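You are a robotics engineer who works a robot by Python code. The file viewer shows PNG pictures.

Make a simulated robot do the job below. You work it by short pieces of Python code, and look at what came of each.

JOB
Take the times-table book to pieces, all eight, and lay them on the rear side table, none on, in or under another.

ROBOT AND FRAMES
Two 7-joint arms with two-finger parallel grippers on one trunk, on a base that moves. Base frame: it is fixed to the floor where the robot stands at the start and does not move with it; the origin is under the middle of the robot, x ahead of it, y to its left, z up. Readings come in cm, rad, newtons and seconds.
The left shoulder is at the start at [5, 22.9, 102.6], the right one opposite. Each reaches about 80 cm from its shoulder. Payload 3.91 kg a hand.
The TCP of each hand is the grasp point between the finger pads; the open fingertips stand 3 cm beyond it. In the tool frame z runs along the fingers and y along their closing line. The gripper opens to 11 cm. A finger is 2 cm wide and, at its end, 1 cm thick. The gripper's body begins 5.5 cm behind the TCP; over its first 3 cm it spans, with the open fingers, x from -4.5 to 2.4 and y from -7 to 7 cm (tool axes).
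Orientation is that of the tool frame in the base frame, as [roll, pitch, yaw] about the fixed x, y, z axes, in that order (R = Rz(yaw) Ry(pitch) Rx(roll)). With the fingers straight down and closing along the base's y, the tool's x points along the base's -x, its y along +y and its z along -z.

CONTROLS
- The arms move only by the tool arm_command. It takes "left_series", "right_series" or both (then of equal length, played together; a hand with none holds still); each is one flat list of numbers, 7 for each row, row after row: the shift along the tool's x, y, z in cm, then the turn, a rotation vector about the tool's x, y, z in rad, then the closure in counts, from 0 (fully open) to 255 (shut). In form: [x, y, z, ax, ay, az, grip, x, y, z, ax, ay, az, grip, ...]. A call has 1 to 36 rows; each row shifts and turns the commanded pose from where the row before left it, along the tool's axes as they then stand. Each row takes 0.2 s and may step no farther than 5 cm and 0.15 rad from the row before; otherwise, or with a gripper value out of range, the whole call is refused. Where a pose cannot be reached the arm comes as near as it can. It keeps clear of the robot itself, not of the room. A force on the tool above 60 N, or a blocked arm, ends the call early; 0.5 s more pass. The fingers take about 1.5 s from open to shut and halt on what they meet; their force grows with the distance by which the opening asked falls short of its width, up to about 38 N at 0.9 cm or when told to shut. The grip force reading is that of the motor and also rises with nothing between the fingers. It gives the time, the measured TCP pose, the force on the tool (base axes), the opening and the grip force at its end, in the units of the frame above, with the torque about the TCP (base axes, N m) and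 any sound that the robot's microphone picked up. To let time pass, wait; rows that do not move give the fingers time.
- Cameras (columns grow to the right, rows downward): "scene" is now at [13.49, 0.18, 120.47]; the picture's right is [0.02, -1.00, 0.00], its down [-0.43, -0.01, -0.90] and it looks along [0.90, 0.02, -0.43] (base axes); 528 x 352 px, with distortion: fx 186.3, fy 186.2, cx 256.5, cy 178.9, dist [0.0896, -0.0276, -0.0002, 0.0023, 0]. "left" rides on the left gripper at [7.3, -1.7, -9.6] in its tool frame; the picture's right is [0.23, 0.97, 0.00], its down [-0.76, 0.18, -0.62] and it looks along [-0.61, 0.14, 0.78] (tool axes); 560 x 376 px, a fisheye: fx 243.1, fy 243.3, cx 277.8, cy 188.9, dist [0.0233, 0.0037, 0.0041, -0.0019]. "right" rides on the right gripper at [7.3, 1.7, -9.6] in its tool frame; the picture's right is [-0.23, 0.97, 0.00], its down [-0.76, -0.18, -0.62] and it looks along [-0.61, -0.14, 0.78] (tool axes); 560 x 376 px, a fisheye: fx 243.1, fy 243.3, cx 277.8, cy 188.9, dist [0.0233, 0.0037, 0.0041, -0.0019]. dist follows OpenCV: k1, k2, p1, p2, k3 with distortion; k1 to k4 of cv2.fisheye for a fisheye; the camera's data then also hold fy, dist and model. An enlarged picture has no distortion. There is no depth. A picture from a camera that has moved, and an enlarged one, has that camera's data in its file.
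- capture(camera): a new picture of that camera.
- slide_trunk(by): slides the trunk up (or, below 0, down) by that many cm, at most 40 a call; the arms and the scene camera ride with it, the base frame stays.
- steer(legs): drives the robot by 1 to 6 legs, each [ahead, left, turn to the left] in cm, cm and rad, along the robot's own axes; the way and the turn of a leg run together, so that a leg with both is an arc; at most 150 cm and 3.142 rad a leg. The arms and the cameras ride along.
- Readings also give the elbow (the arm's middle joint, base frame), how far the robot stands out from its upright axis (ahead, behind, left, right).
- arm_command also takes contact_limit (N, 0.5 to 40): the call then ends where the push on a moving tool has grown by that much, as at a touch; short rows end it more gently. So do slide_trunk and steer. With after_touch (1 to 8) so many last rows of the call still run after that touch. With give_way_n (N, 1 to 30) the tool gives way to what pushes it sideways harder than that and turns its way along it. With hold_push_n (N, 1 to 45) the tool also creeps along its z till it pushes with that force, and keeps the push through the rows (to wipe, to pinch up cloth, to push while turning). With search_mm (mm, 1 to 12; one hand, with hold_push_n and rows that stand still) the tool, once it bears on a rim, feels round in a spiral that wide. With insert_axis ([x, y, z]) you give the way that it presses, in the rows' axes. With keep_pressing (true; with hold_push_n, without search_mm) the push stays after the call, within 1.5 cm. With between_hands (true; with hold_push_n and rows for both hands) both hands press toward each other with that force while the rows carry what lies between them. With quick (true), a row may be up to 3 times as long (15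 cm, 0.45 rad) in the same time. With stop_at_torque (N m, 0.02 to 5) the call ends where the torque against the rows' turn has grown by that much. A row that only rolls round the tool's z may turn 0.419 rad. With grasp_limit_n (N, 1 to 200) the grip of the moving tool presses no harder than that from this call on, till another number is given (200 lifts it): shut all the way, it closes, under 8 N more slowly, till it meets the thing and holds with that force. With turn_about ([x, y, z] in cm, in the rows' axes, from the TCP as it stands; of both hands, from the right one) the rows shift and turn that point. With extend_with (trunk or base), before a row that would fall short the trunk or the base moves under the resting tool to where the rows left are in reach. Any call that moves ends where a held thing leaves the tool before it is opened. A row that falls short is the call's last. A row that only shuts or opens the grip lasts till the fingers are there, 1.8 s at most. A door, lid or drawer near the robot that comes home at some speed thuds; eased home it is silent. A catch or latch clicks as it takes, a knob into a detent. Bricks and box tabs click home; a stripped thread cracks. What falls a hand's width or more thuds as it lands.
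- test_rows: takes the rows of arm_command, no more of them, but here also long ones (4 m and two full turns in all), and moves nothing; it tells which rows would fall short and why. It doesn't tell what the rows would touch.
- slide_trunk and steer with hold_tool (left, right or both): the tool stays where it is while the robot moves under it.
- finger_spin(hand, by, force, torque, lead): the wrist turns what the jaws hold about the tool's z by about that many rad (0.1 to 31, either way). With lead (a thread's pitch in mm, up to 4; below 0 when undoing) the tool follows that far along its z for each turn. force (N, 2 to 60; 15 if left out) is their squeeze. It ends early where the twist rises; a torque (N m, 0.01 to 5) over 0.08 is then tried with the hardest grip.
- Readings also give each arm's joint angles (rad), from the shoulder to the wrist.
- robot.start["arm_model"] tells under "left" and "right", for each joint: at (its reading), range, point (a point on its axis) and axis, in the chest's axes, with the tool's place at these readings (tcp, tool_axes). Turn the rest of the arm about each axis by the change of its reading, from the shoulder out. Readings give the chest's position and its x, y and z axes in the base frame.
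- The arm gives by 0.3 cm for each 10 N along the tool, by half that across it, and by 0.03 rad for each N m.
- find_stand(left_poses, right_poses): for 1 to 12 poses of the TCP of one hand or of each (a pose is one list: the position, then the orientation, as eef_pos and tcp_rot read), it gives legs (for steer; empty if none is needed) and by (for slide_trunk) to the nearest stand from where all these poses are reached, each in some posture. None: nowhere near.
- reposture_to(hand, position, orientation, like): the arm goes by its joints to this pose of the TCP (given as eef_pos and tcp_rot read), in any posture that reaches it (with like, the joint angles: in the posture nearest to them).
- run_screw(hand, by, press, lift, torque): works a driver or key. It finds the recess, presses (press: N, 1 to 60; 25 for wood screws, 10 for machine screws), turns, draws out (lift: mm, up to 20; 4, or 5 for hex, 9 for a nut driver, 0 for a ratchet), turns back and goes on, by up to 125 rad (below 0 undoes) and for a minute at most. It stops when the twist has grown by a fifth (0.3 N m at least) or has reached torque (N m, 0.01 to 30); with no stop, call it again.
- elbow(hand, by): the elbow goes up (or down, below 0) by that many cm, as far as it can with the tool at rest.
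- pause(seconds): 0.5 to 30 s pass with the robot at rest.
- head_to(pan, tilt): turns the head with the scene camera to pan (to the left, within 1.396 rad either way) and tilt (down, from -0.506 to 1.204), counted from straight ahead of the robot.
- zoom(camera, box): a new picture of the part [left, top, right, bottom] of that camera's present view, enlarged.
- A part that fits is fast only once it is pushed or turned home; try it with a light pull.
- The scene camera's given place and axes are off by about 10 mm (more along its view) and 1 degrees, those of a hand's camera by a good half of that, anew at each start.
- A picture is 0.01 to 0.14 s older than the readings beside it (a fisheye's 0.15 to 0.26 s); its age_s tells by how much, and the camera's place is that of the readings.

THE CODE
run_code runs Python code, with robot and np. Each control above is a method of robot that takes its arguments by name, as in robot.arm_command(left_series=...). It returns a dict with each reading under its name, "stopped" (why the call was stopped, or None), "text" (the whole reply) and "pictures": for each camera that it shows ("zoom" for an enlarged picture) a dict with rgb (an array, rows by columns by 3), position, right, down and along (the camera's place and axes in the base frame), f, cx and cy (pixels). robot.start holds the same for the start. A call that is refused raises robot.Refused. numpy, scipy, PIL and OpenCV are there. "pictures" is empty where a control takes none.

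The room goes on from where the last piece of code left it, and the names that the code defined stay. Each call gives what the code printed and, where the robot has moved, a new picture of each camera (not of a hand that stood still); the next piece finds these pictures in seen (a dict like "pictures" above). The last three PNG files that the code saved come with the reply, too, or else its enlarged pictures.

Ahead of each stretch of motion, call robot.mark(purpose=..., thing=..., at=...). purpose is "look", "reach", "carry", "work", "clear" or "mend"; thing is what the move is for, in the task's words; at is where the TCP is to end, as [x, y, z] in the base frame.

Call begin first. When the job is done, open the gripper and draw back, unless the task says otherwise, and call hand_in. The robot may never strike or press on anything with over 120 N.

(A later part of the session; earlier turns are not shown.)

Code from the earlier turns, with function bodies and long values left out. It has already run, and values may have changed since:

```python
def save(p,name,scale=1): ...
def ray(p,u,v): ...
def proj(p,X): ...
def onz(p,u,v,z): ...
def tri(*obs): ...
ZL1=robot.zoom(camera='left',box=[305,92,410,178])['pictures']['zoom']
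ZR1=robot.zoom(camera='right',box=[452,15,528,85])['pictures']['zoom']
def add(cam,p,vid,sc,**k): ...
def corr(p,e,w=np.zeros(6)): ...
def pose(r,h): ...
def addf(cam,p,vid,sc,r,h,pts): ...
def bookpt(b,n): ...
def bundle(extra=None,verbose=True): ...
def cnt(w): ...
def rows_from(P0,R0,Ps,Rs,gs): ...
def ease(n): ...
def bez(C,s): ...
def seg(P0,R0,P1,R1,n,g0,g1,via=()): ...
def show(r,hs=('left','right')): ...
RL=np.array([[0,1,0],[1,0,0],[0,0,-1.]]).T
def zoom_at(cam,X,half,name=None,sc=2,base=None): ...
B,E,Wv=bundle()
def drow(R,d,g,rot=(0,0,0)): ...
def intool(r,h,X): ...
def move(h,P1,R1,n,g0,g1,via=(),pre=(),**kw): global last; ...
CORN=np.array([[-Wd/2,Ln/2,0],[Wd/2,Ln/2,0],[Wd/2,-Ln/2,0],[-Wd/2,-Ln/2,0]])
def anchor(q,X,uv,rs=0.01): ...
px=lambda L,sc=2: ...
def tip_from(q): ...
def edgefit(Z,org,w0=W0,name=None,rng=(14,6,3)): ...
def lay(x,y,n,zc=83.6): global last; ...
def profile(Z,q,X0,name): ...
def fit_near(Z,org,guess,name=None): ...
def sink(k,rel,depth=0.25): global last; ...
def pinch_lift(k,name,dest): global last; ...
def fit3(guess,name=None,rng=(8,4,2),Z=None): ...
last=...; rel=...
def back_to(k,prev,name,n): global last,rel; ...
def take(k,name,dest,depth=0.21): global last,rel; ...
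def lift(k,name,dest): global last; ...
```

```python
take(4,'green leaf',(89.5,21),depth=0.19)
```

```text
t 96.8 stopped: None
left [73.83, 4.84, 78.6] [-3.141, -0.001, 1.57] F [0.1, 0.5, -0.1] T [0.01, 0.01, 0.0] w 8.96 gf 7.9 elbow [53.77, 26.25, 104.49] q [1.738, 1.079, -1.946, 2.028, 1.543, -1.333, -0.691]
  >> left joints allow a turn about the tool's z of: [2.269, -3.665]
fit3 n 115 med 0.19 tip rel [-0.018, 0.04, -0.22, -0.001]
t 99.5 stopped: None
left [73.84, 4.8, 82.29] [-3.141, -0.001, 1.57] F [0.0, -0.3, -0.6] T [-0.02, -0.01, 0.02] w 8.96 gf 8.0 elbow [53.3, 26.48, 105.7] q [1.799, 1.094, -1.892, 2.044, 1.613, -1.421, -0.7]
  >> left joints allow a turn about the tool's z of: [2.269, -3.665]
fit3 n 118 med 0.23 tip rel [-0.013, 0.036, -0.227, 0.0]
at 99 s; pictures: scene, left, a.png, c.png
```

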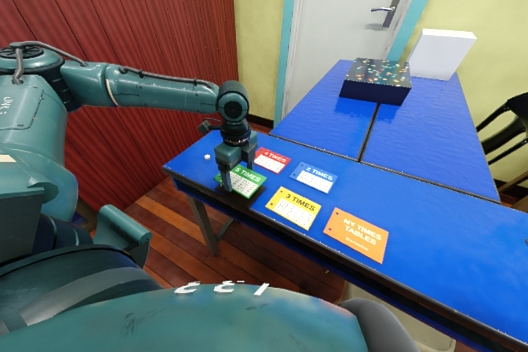

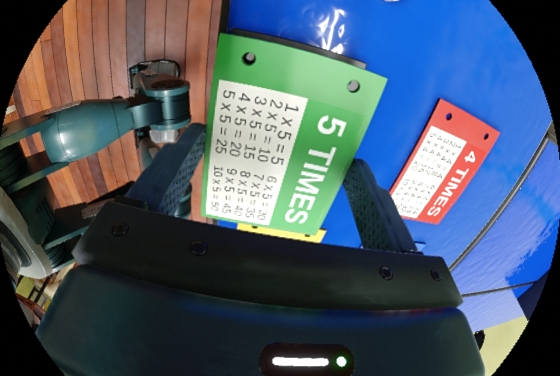

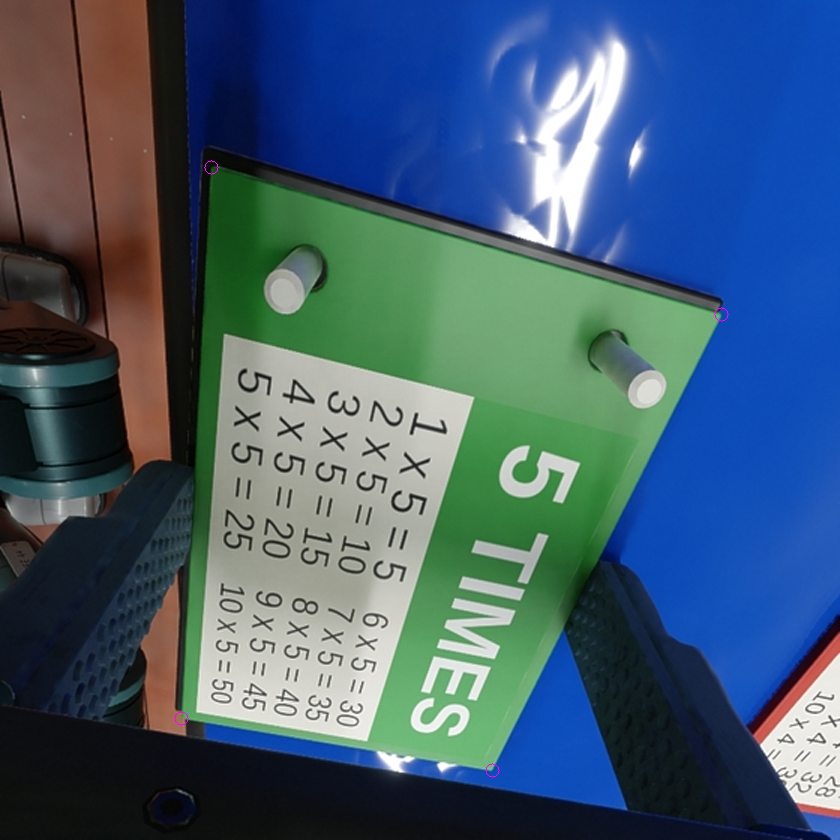

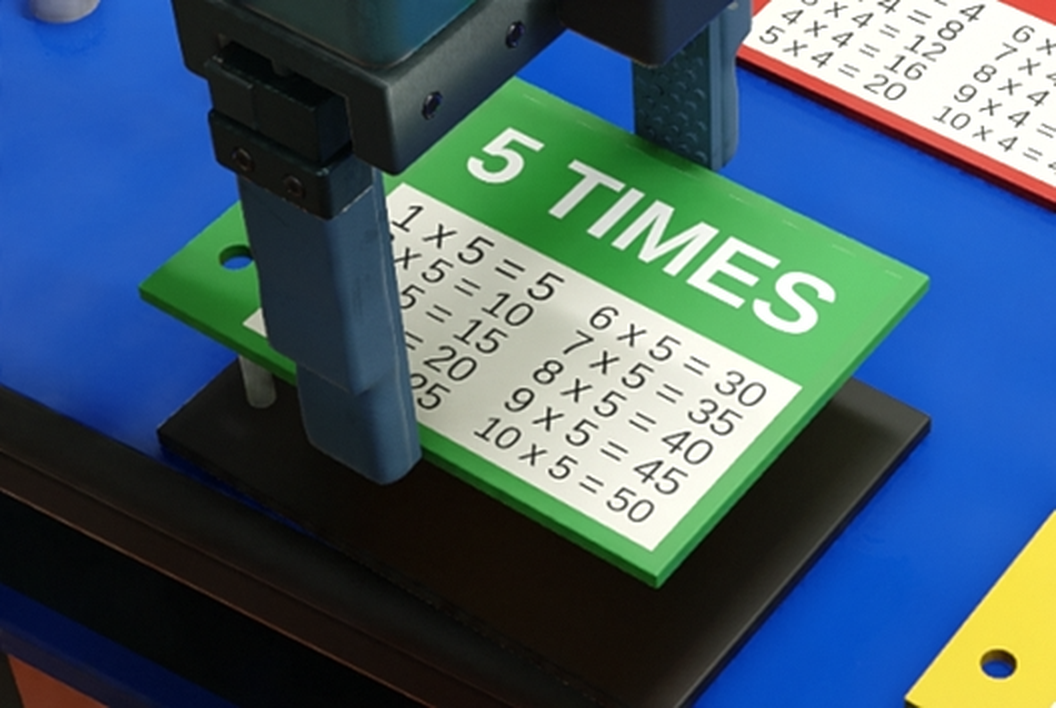

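```python
lay(89.5,21,11,zc=83.4)
```

```text
t 102.1 stopped: None
left [89.49, 20.98, 78.65] [-3.141, 0.001, 1.57] F [-0.4, 0.9, -0.7] T [-0.01, -0.03, 0.01] w 8.96 gf 8.1 elbow [60.01, 21.65, 103.52] q [1.634, 0.841, -1.885, 1.014, 1.752, -1.367, -1.482]
  >> left joints allow a turn about the tool's z of: [1.396, -4.538]
t 103.8 stopped: stopped in row 6 (left hand): the force on the tool changed by as much as was asked; the commanded pose now lies on the row's line, as far along as the tool got
left [89.44, 20.98, 78.18] [-3.141, -0.001, 1.57] F [-0.3, 0.7, -0.8] T [0.04, 0.0, 0.02] w 8.96 gf 8.1 elbow [59.92, 21.7, 103.14] q [1.618, 0.836, -1.881, 1.004, 1.749, -1.356, -1.484]
  >> left joints allow a turn about the tool's z of: [1.396, -4.538]
  >> stopped in row 6 (left hand): the force on the tool changed by as much as was asked; the commanded pose now lies on the row's line, as far along as the tool got
at 104 s; pictures: scene, left, c.png
```

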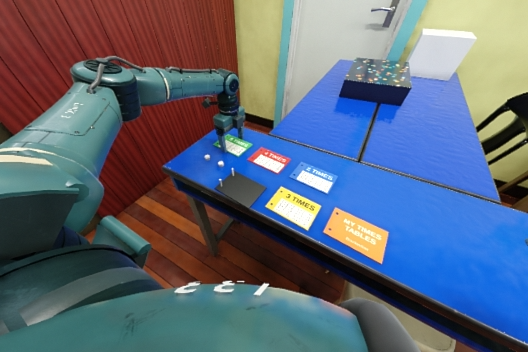

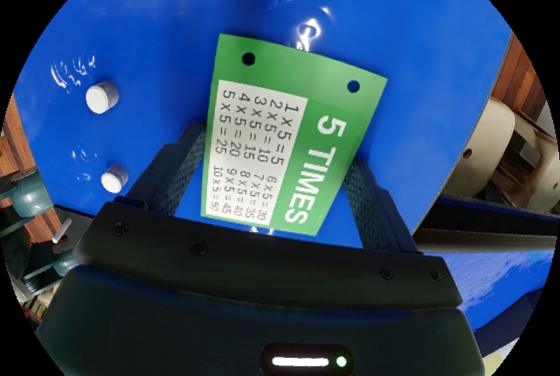

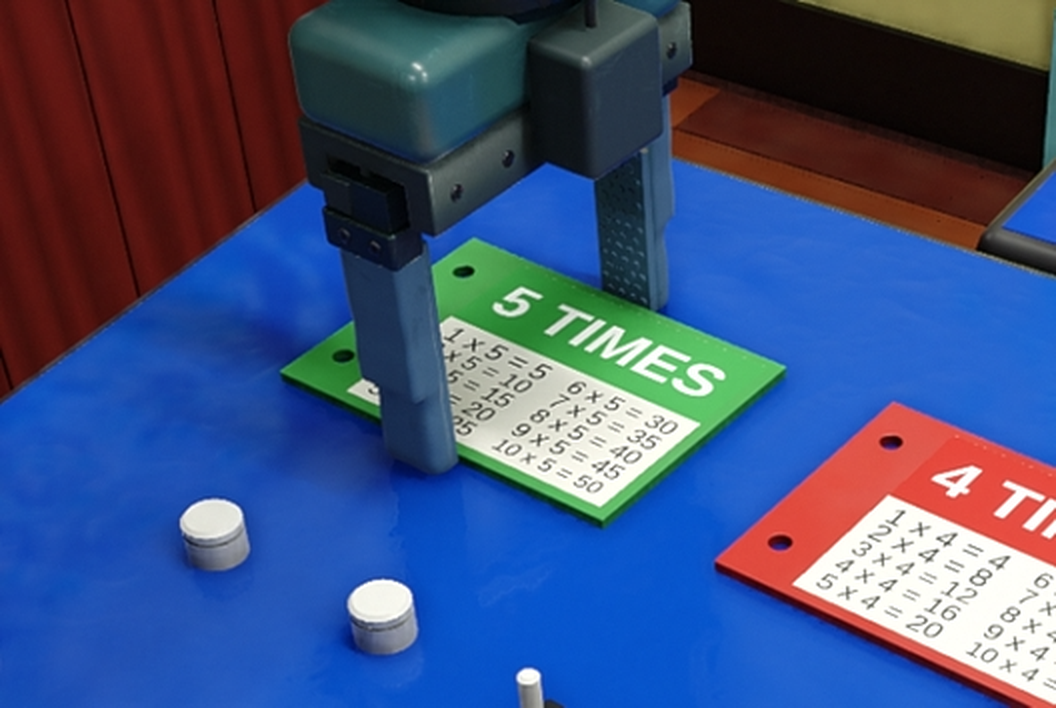

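```python
ZB=zoom_at('scene',[72,3,75.5],24,'a.png');ZB2=zoom_at('scene',[69.5,-2,75.2],10,'b.png')
q=corr(ZL1,E['left'],Wv['l1'])
print('rim inner',[onz(q,u/2,v/2,75.12) for u,v in [(2,270),(244,325),(1118,521)]])
print('back NR',onz(q,272/2,292/2,75.12))
q=corr(ZR1,E['right'],Wv['r1'])
print('R cam: rim inner',onz(q,2/2,927/2,75.12),onz(q,406/2,808/2,75.12),'outer',onz(q,420/2,778/2,74.3),'back NR',onz(q,425/2,779/2,75.3))
```

```text
rim inner [array([70.12, -6.07, 75.12]), array([69.78, -1.85, 75.12]), array([68.43, 14.44, 75.12])]
back NR [69.15 -1.63 75.12]
R cam: rim inner [ 70.74 -17.77  75.12] [69.82 -1.84 75.12] outer [68.97 -1.04 74.3 ] back NR [69.02 -1.66 75.3 ]
at 104 s; pictures: a.png, b.png
```

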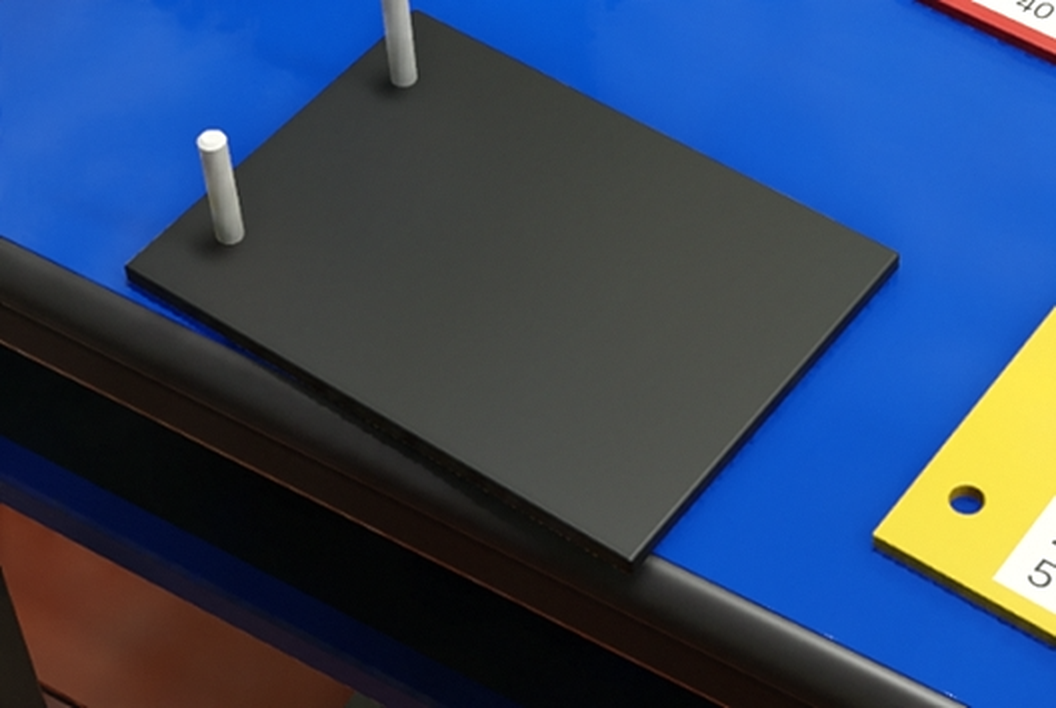

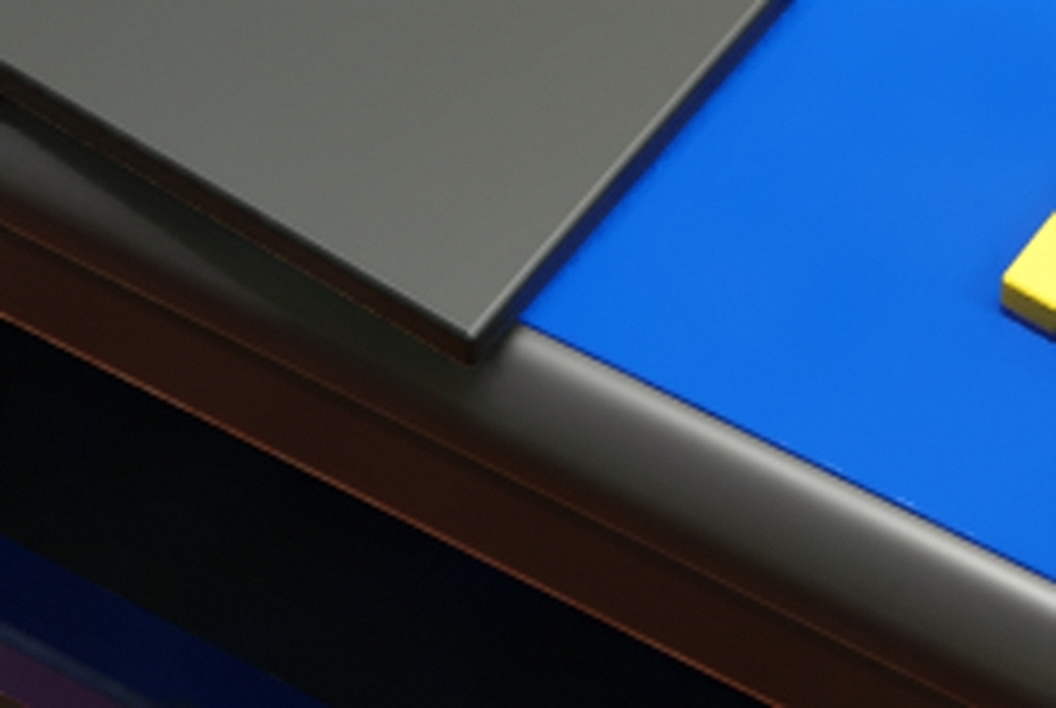

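```python
P0,_=pose(last,'left')
robot.mark(purpose='clear',thing='green leaf of the times-table book',at=(P0+[0,0,2]).tolist())
last=robot.arm_command(left_series=drow(RL,[0,0,0],cnt(10.6)))
robot.mark(purpose='reach',thing='back board of the times-table book',at=[73.85,5.3,78.12])
move('left',[73.85,5.3,78.9],RL,12,cnt(10.6),cnt(10.6),via=[[P0[0],P0[1],85.5],[76,5.3,87],[73.85,5.3,84]],pre=[([0,0,0.5],cnt(10.6)),([0,0,1.0],cnt(10.6))])
CORN_leaf=CORN.copy();CORN=CORN_leaf+np.sign(CORN_leaf)*0.2
P=pose(last,'left')[0]
rel=fit3([P[0]-73.85,P[1]-4.78,P[2]-78.4],name='a.png',rng=(9,4,2))
```

```text
t 107.6 stopped: None
left [73.91, 5.32, 78.99] [-3.141, -0.001, 1.57] F [1.0, 0.0, -0.5] T [0.01, -0.01, 0.0] w 10.66 gf 0.1 elbow [53.39, 26.54, 104.4] q [1.735, 1.096, -1.93, 2.026, 1.545, -1.347, -0.709]
  >> left joints allow a turn about the tool's z of: [2.269, -3.665]
fit3 n 101 med 0.16 tip rel [0.046, 0.643, 0.661, 0.001]
at 108 s; pictures: scene, left, a.png
```

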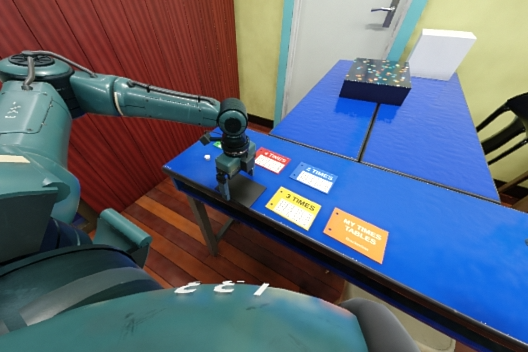

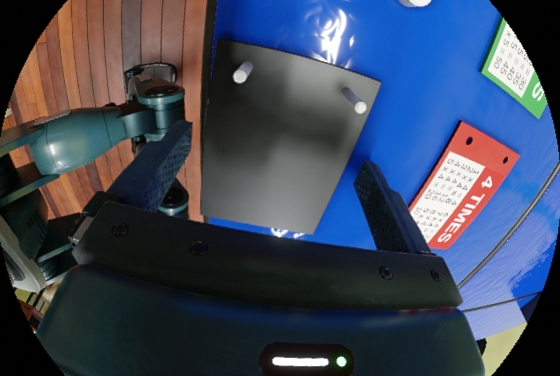

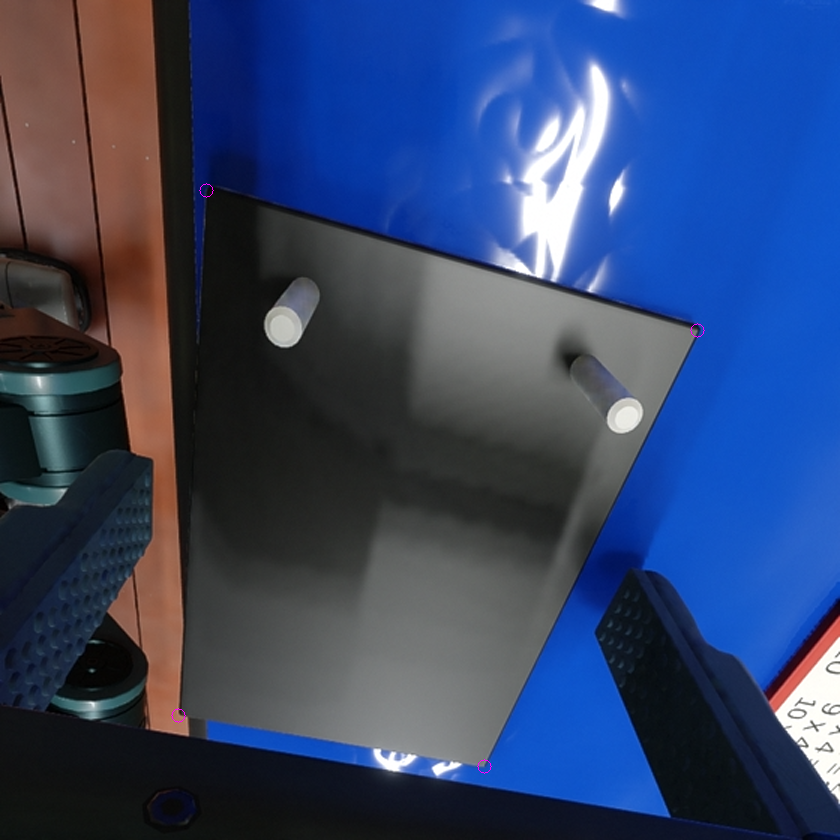

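```python
ls=drow(RL,[-0.03,0,-0.4],cnt(10.45))+drow(RL,[-0.03,0,-0.3],cnt(10.2))+drow(RL,[0,0,-0.16],cnt(9.95))+drow(RL,[0,0,0],255)
last=robot.arm_command(left_series=ls,grasp_limit_n=13);show(last,['left'])
if 9.1<last['left_grip_width']<9.6 and last['left_gripper_force']>6:
    robot.mark(purpose='carry',thing='back board of the times-table book',at=[76.85,5.3,78.12])
    ls=sum([drow(RL,d,255) for d in ([0,0,0.35],[0.3,0,0.4],[0.8,0,0.2],[1.0,0,0],[0.7,0,-0.15],[0.2,0,-0.25])],[])
    last=robot.arm_command(left_series=ls);show(last,['left'])
    if not last['stopped']:
        last=robot.arm_command(left_series=drow(RL,[0,0,-0.2],255)+drow(RL,[0,0,-0.1],255)*8,contact_limit=2.5);show(last,['left'])
z=zoom_at('scene',[76,4,76],28,'c.png')
```

```text
t 109.6 stopped: None
left [73.89, 5.31, 78.01] [3.141, 0.0, 1.577] F [0.9, -0.6, 1.2] T [0.01, -0.02, -0.02] w 9.36 gf 11.1 elbow [53.66, 26.26, 104.17] q [1.714, 1.093, -1.936, 2.021, 1.527, -1.328, -0.698]
  >> left joints allow a turn about the tool's z of: [2.269, -3.665]
t 111.3 stopped: None
left [76.82, 5.36, 78.51] [3.141, 0.0, 1.577] F [1.1, 0.4, -0.4] T [0.03, 0.01, 0.05] w 9.36 gf 10.0 elbow [55.46, 25.12, 104.26] q [1.703, 1.023, -1.906, 1.904, 1.564, -1.339, -0.75]
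  >> left joints allow a turn about the tool's z of: [2.094, -3.665]
t 113.2 stopped: stopped in row 7 (left hand): the force on the tool changed by as much as was asked; the commanded pose now lies on the row's line, as far along as the tool got
left [76.93, 5.41, 78.0] [3.141, 0.0, 1.577] F [0.2, 0.2, 0.1] T [0.0, -0.04, 0.01] w 9.36 gf 10.5 elbow [55.11, 25.16, 104.3] q [1.709, 1.018, -1.929, 1.901, 1.562, -1.321, -0.75]
  >> left joints allow a turn about the tool's z of: [2.094, -3.665]
  >> stopped in row 7 (left hand): the force on the tool changed by as much as was asked; the commanded pose now lies on the row's line, as far along as the tool got
at 113 s; pictures: scene, left, c.png
```

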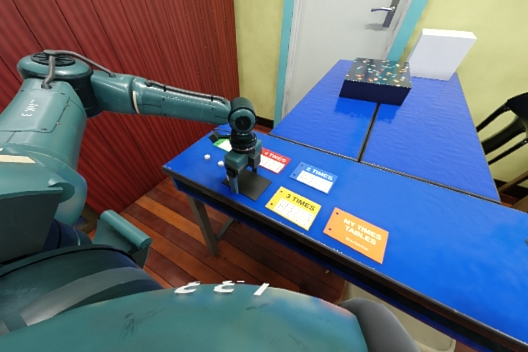

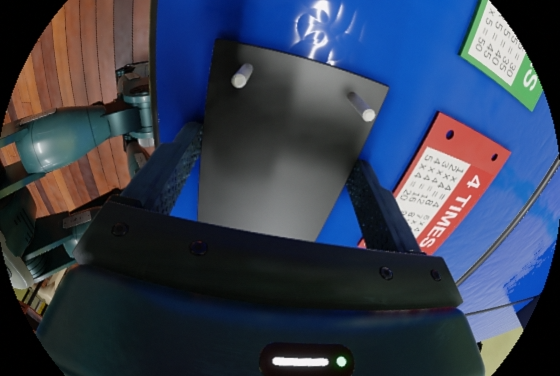

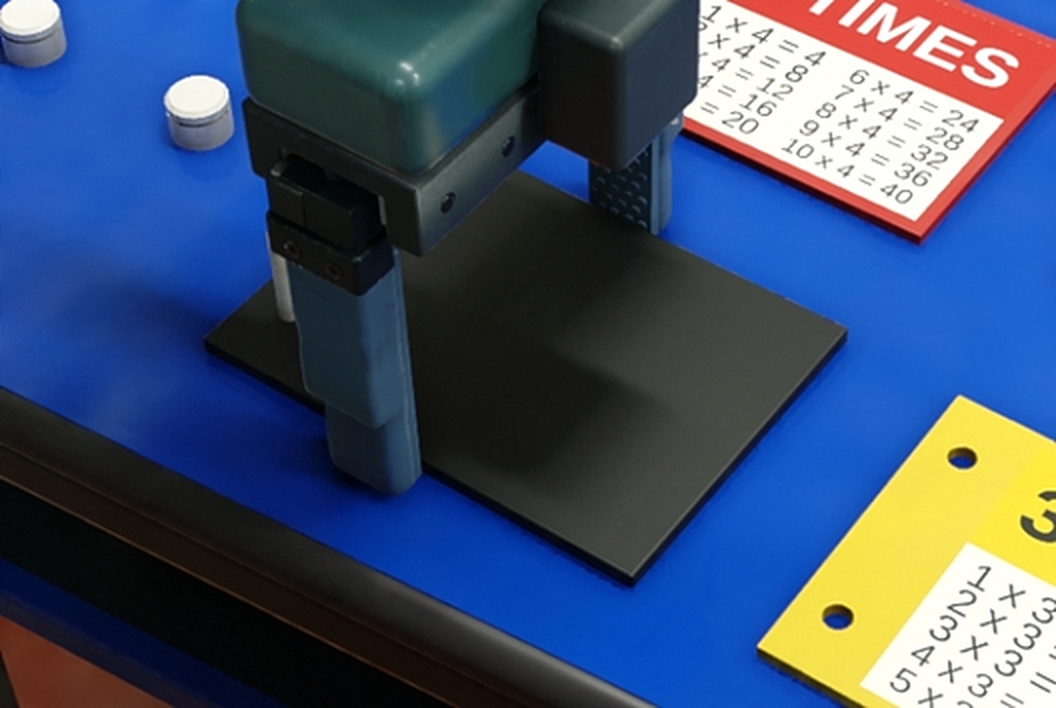

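```python
robot.mark(purpose='clear',thing='back board of the times-table book',at=[72,0,104])
last=robot.arm_command(left_series=drow(RL,[0,0,0],cnt(10.7)))
move('left',[72,0,104],RL,11,cnt(10.7),0,via=[[76.9,5.3,92]],pre=[([0,0,0.5],cnt(10.7)),([0,0,1.0],cnt(10.7))])
ZF=robot.zoom(camera='scene',box=[180,120,405,270])['pictures']['zoom'];save(ZF,'a.png',2)
save(robot.capture(camera='left')['pictures']['left'],'b.png',2)
show(last)
```

```text
t 116.8 stopped: None
left [71.82, -0.06, 104.05] [3.138, 0.001, 1.567] F [-0.6, -0.5, -0.1] T [-0.03, -0.01, -0.01] w 10.96 gf 0.2 elbow [54.58, 23.0, 114.49] q [2.175, 0.918, -1.628, 1.913, 2.065, -1.836, -0.579]
  >> left joints allow a turn about the tool's z of: [2.443, -3.84]
t 116.8 stopped: None
left [71.82, -0.06, 104.05] [3.138, 0.001, 1.567] F [-0.6, -0.5, -0.1] T [-0.03, -0.01, -0.01] w 10.96 gf 0.2 elbow [54.58, 23.0, 114.49] q [2.175, 0.918, -1.628, 1.913, 2.065, -1.836, -0.579]
right [76.09, -45.81, 94.22] [-3.137, -0.343, 1.872] F [0.0, 0.8, 0.9] T [-0.02, 0.0, 0.01] w 3.66 gf 0.0 elbow [57.72, -73.29, 106.55] q [1.827, 1.133, -1.573, 1.936, -1.096, 1.559, -0.974]
  >> left joints allow a turn about the tool's z of: [2.443, -3.84]
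at 117 s; pictures: scene, left, a.png, b.png
```

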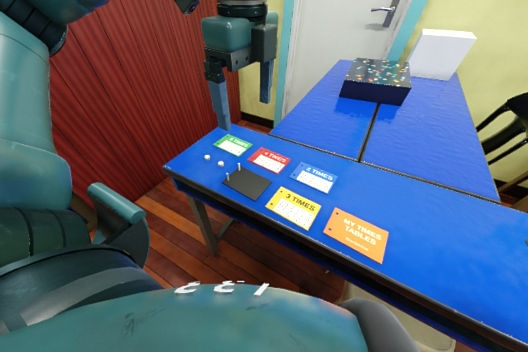

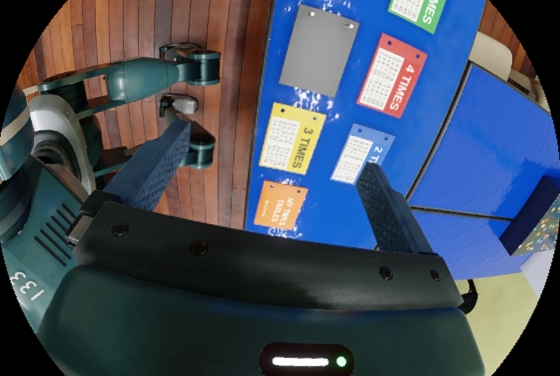

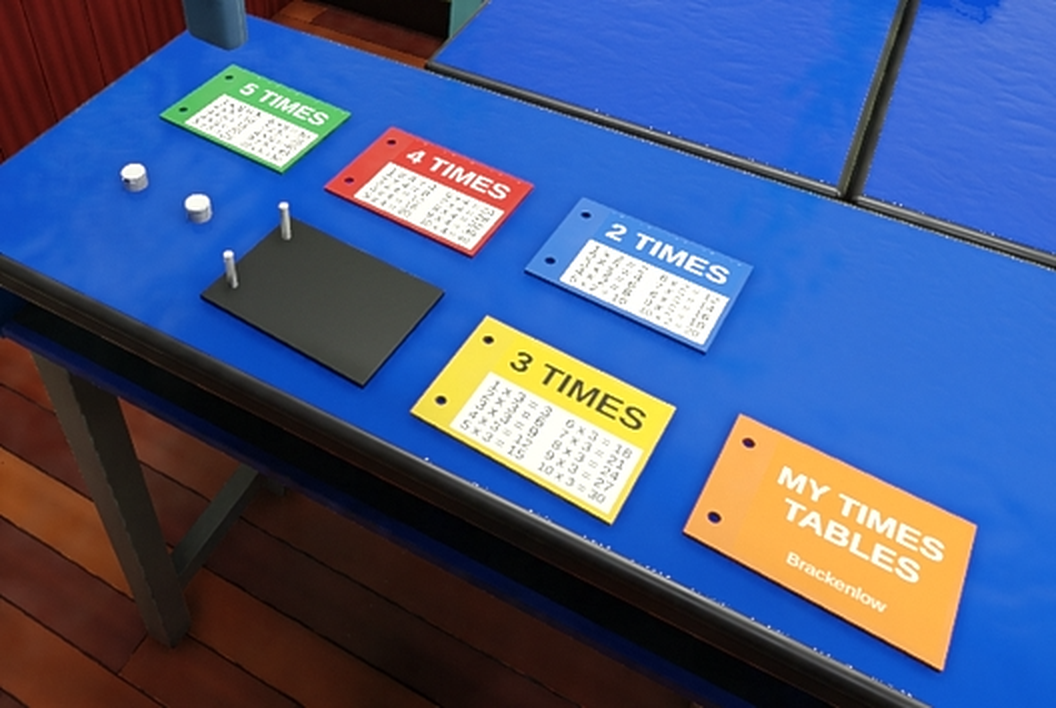

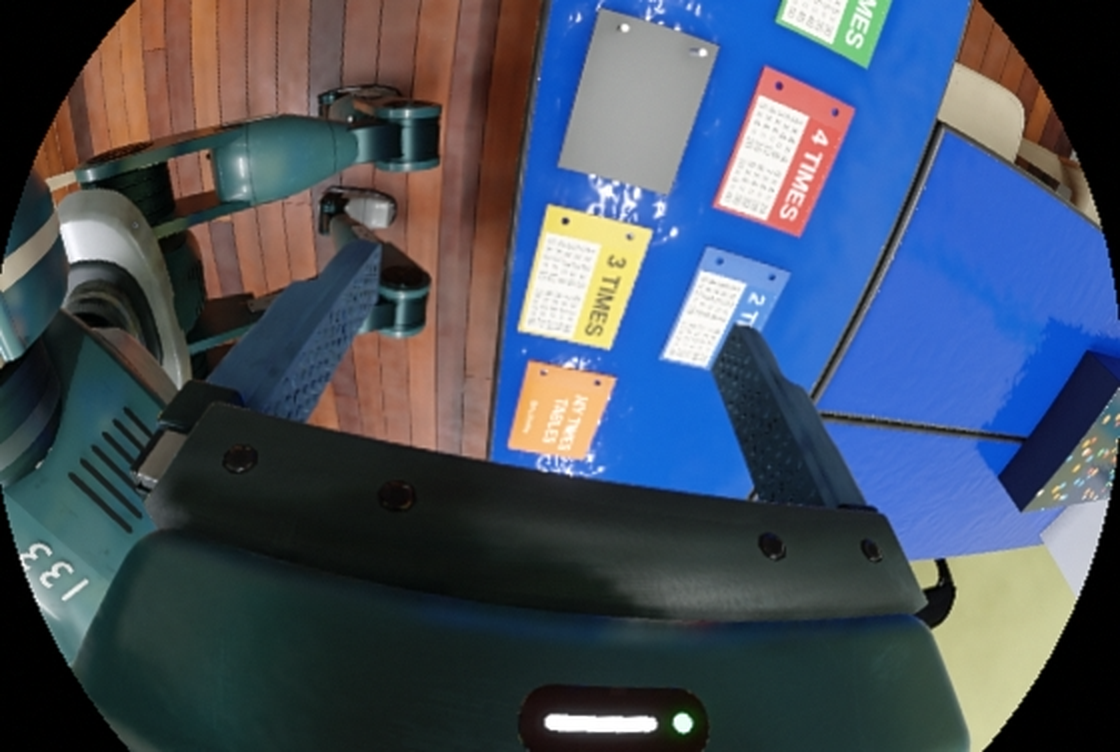

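```python
robot.mark(purpose='clear',thing='times-table book',at=last['right_eef_pos'])
last=robot.arm_command(right_series=[0,0,0,0,0,0,0]);show(last)
```

```text
t 117.9 stopped: None
left [71.83, -0.03, 104.03] [3.139, 0.001, 1.567] F [-0.1, 0.4, 0.2] T [-0.05, -0.01, 0.0] w 10.96 gf 0.1 elbow [54.58, 23.0, 114.49] q [2.173, 0.918, -1.628, 1.911, 2.065, -1.836, -0.579]
right [76.08, -45.81, 94.22] [-3.137, -0.343, 1.872] F [-0.1, 0.1, -0.9] T [0.02, -0.01, 0.01] w 10.95 gf 0.1 elbow [57.72, -73.29, 106.55] q [1.827, 1.133, -1.573, 1.936, -1.096, 1.559, -0.974]
  >> right joints allow a turn about the tool's z of: [4.014, -2.094]
at 118 s; pictures: scene, right
```

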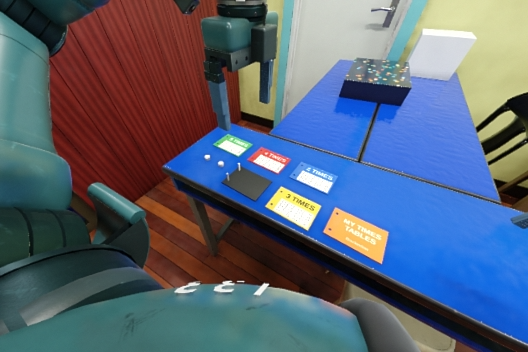

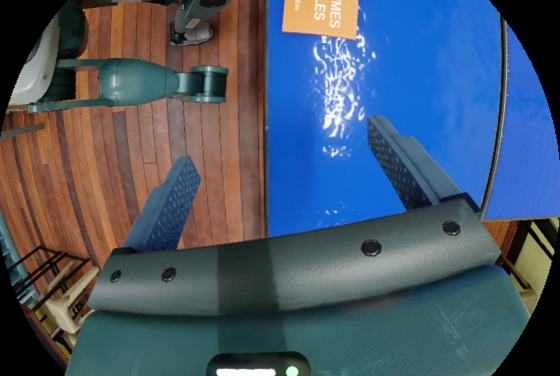

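Request:
hand_in()

```text
Handed in.
```

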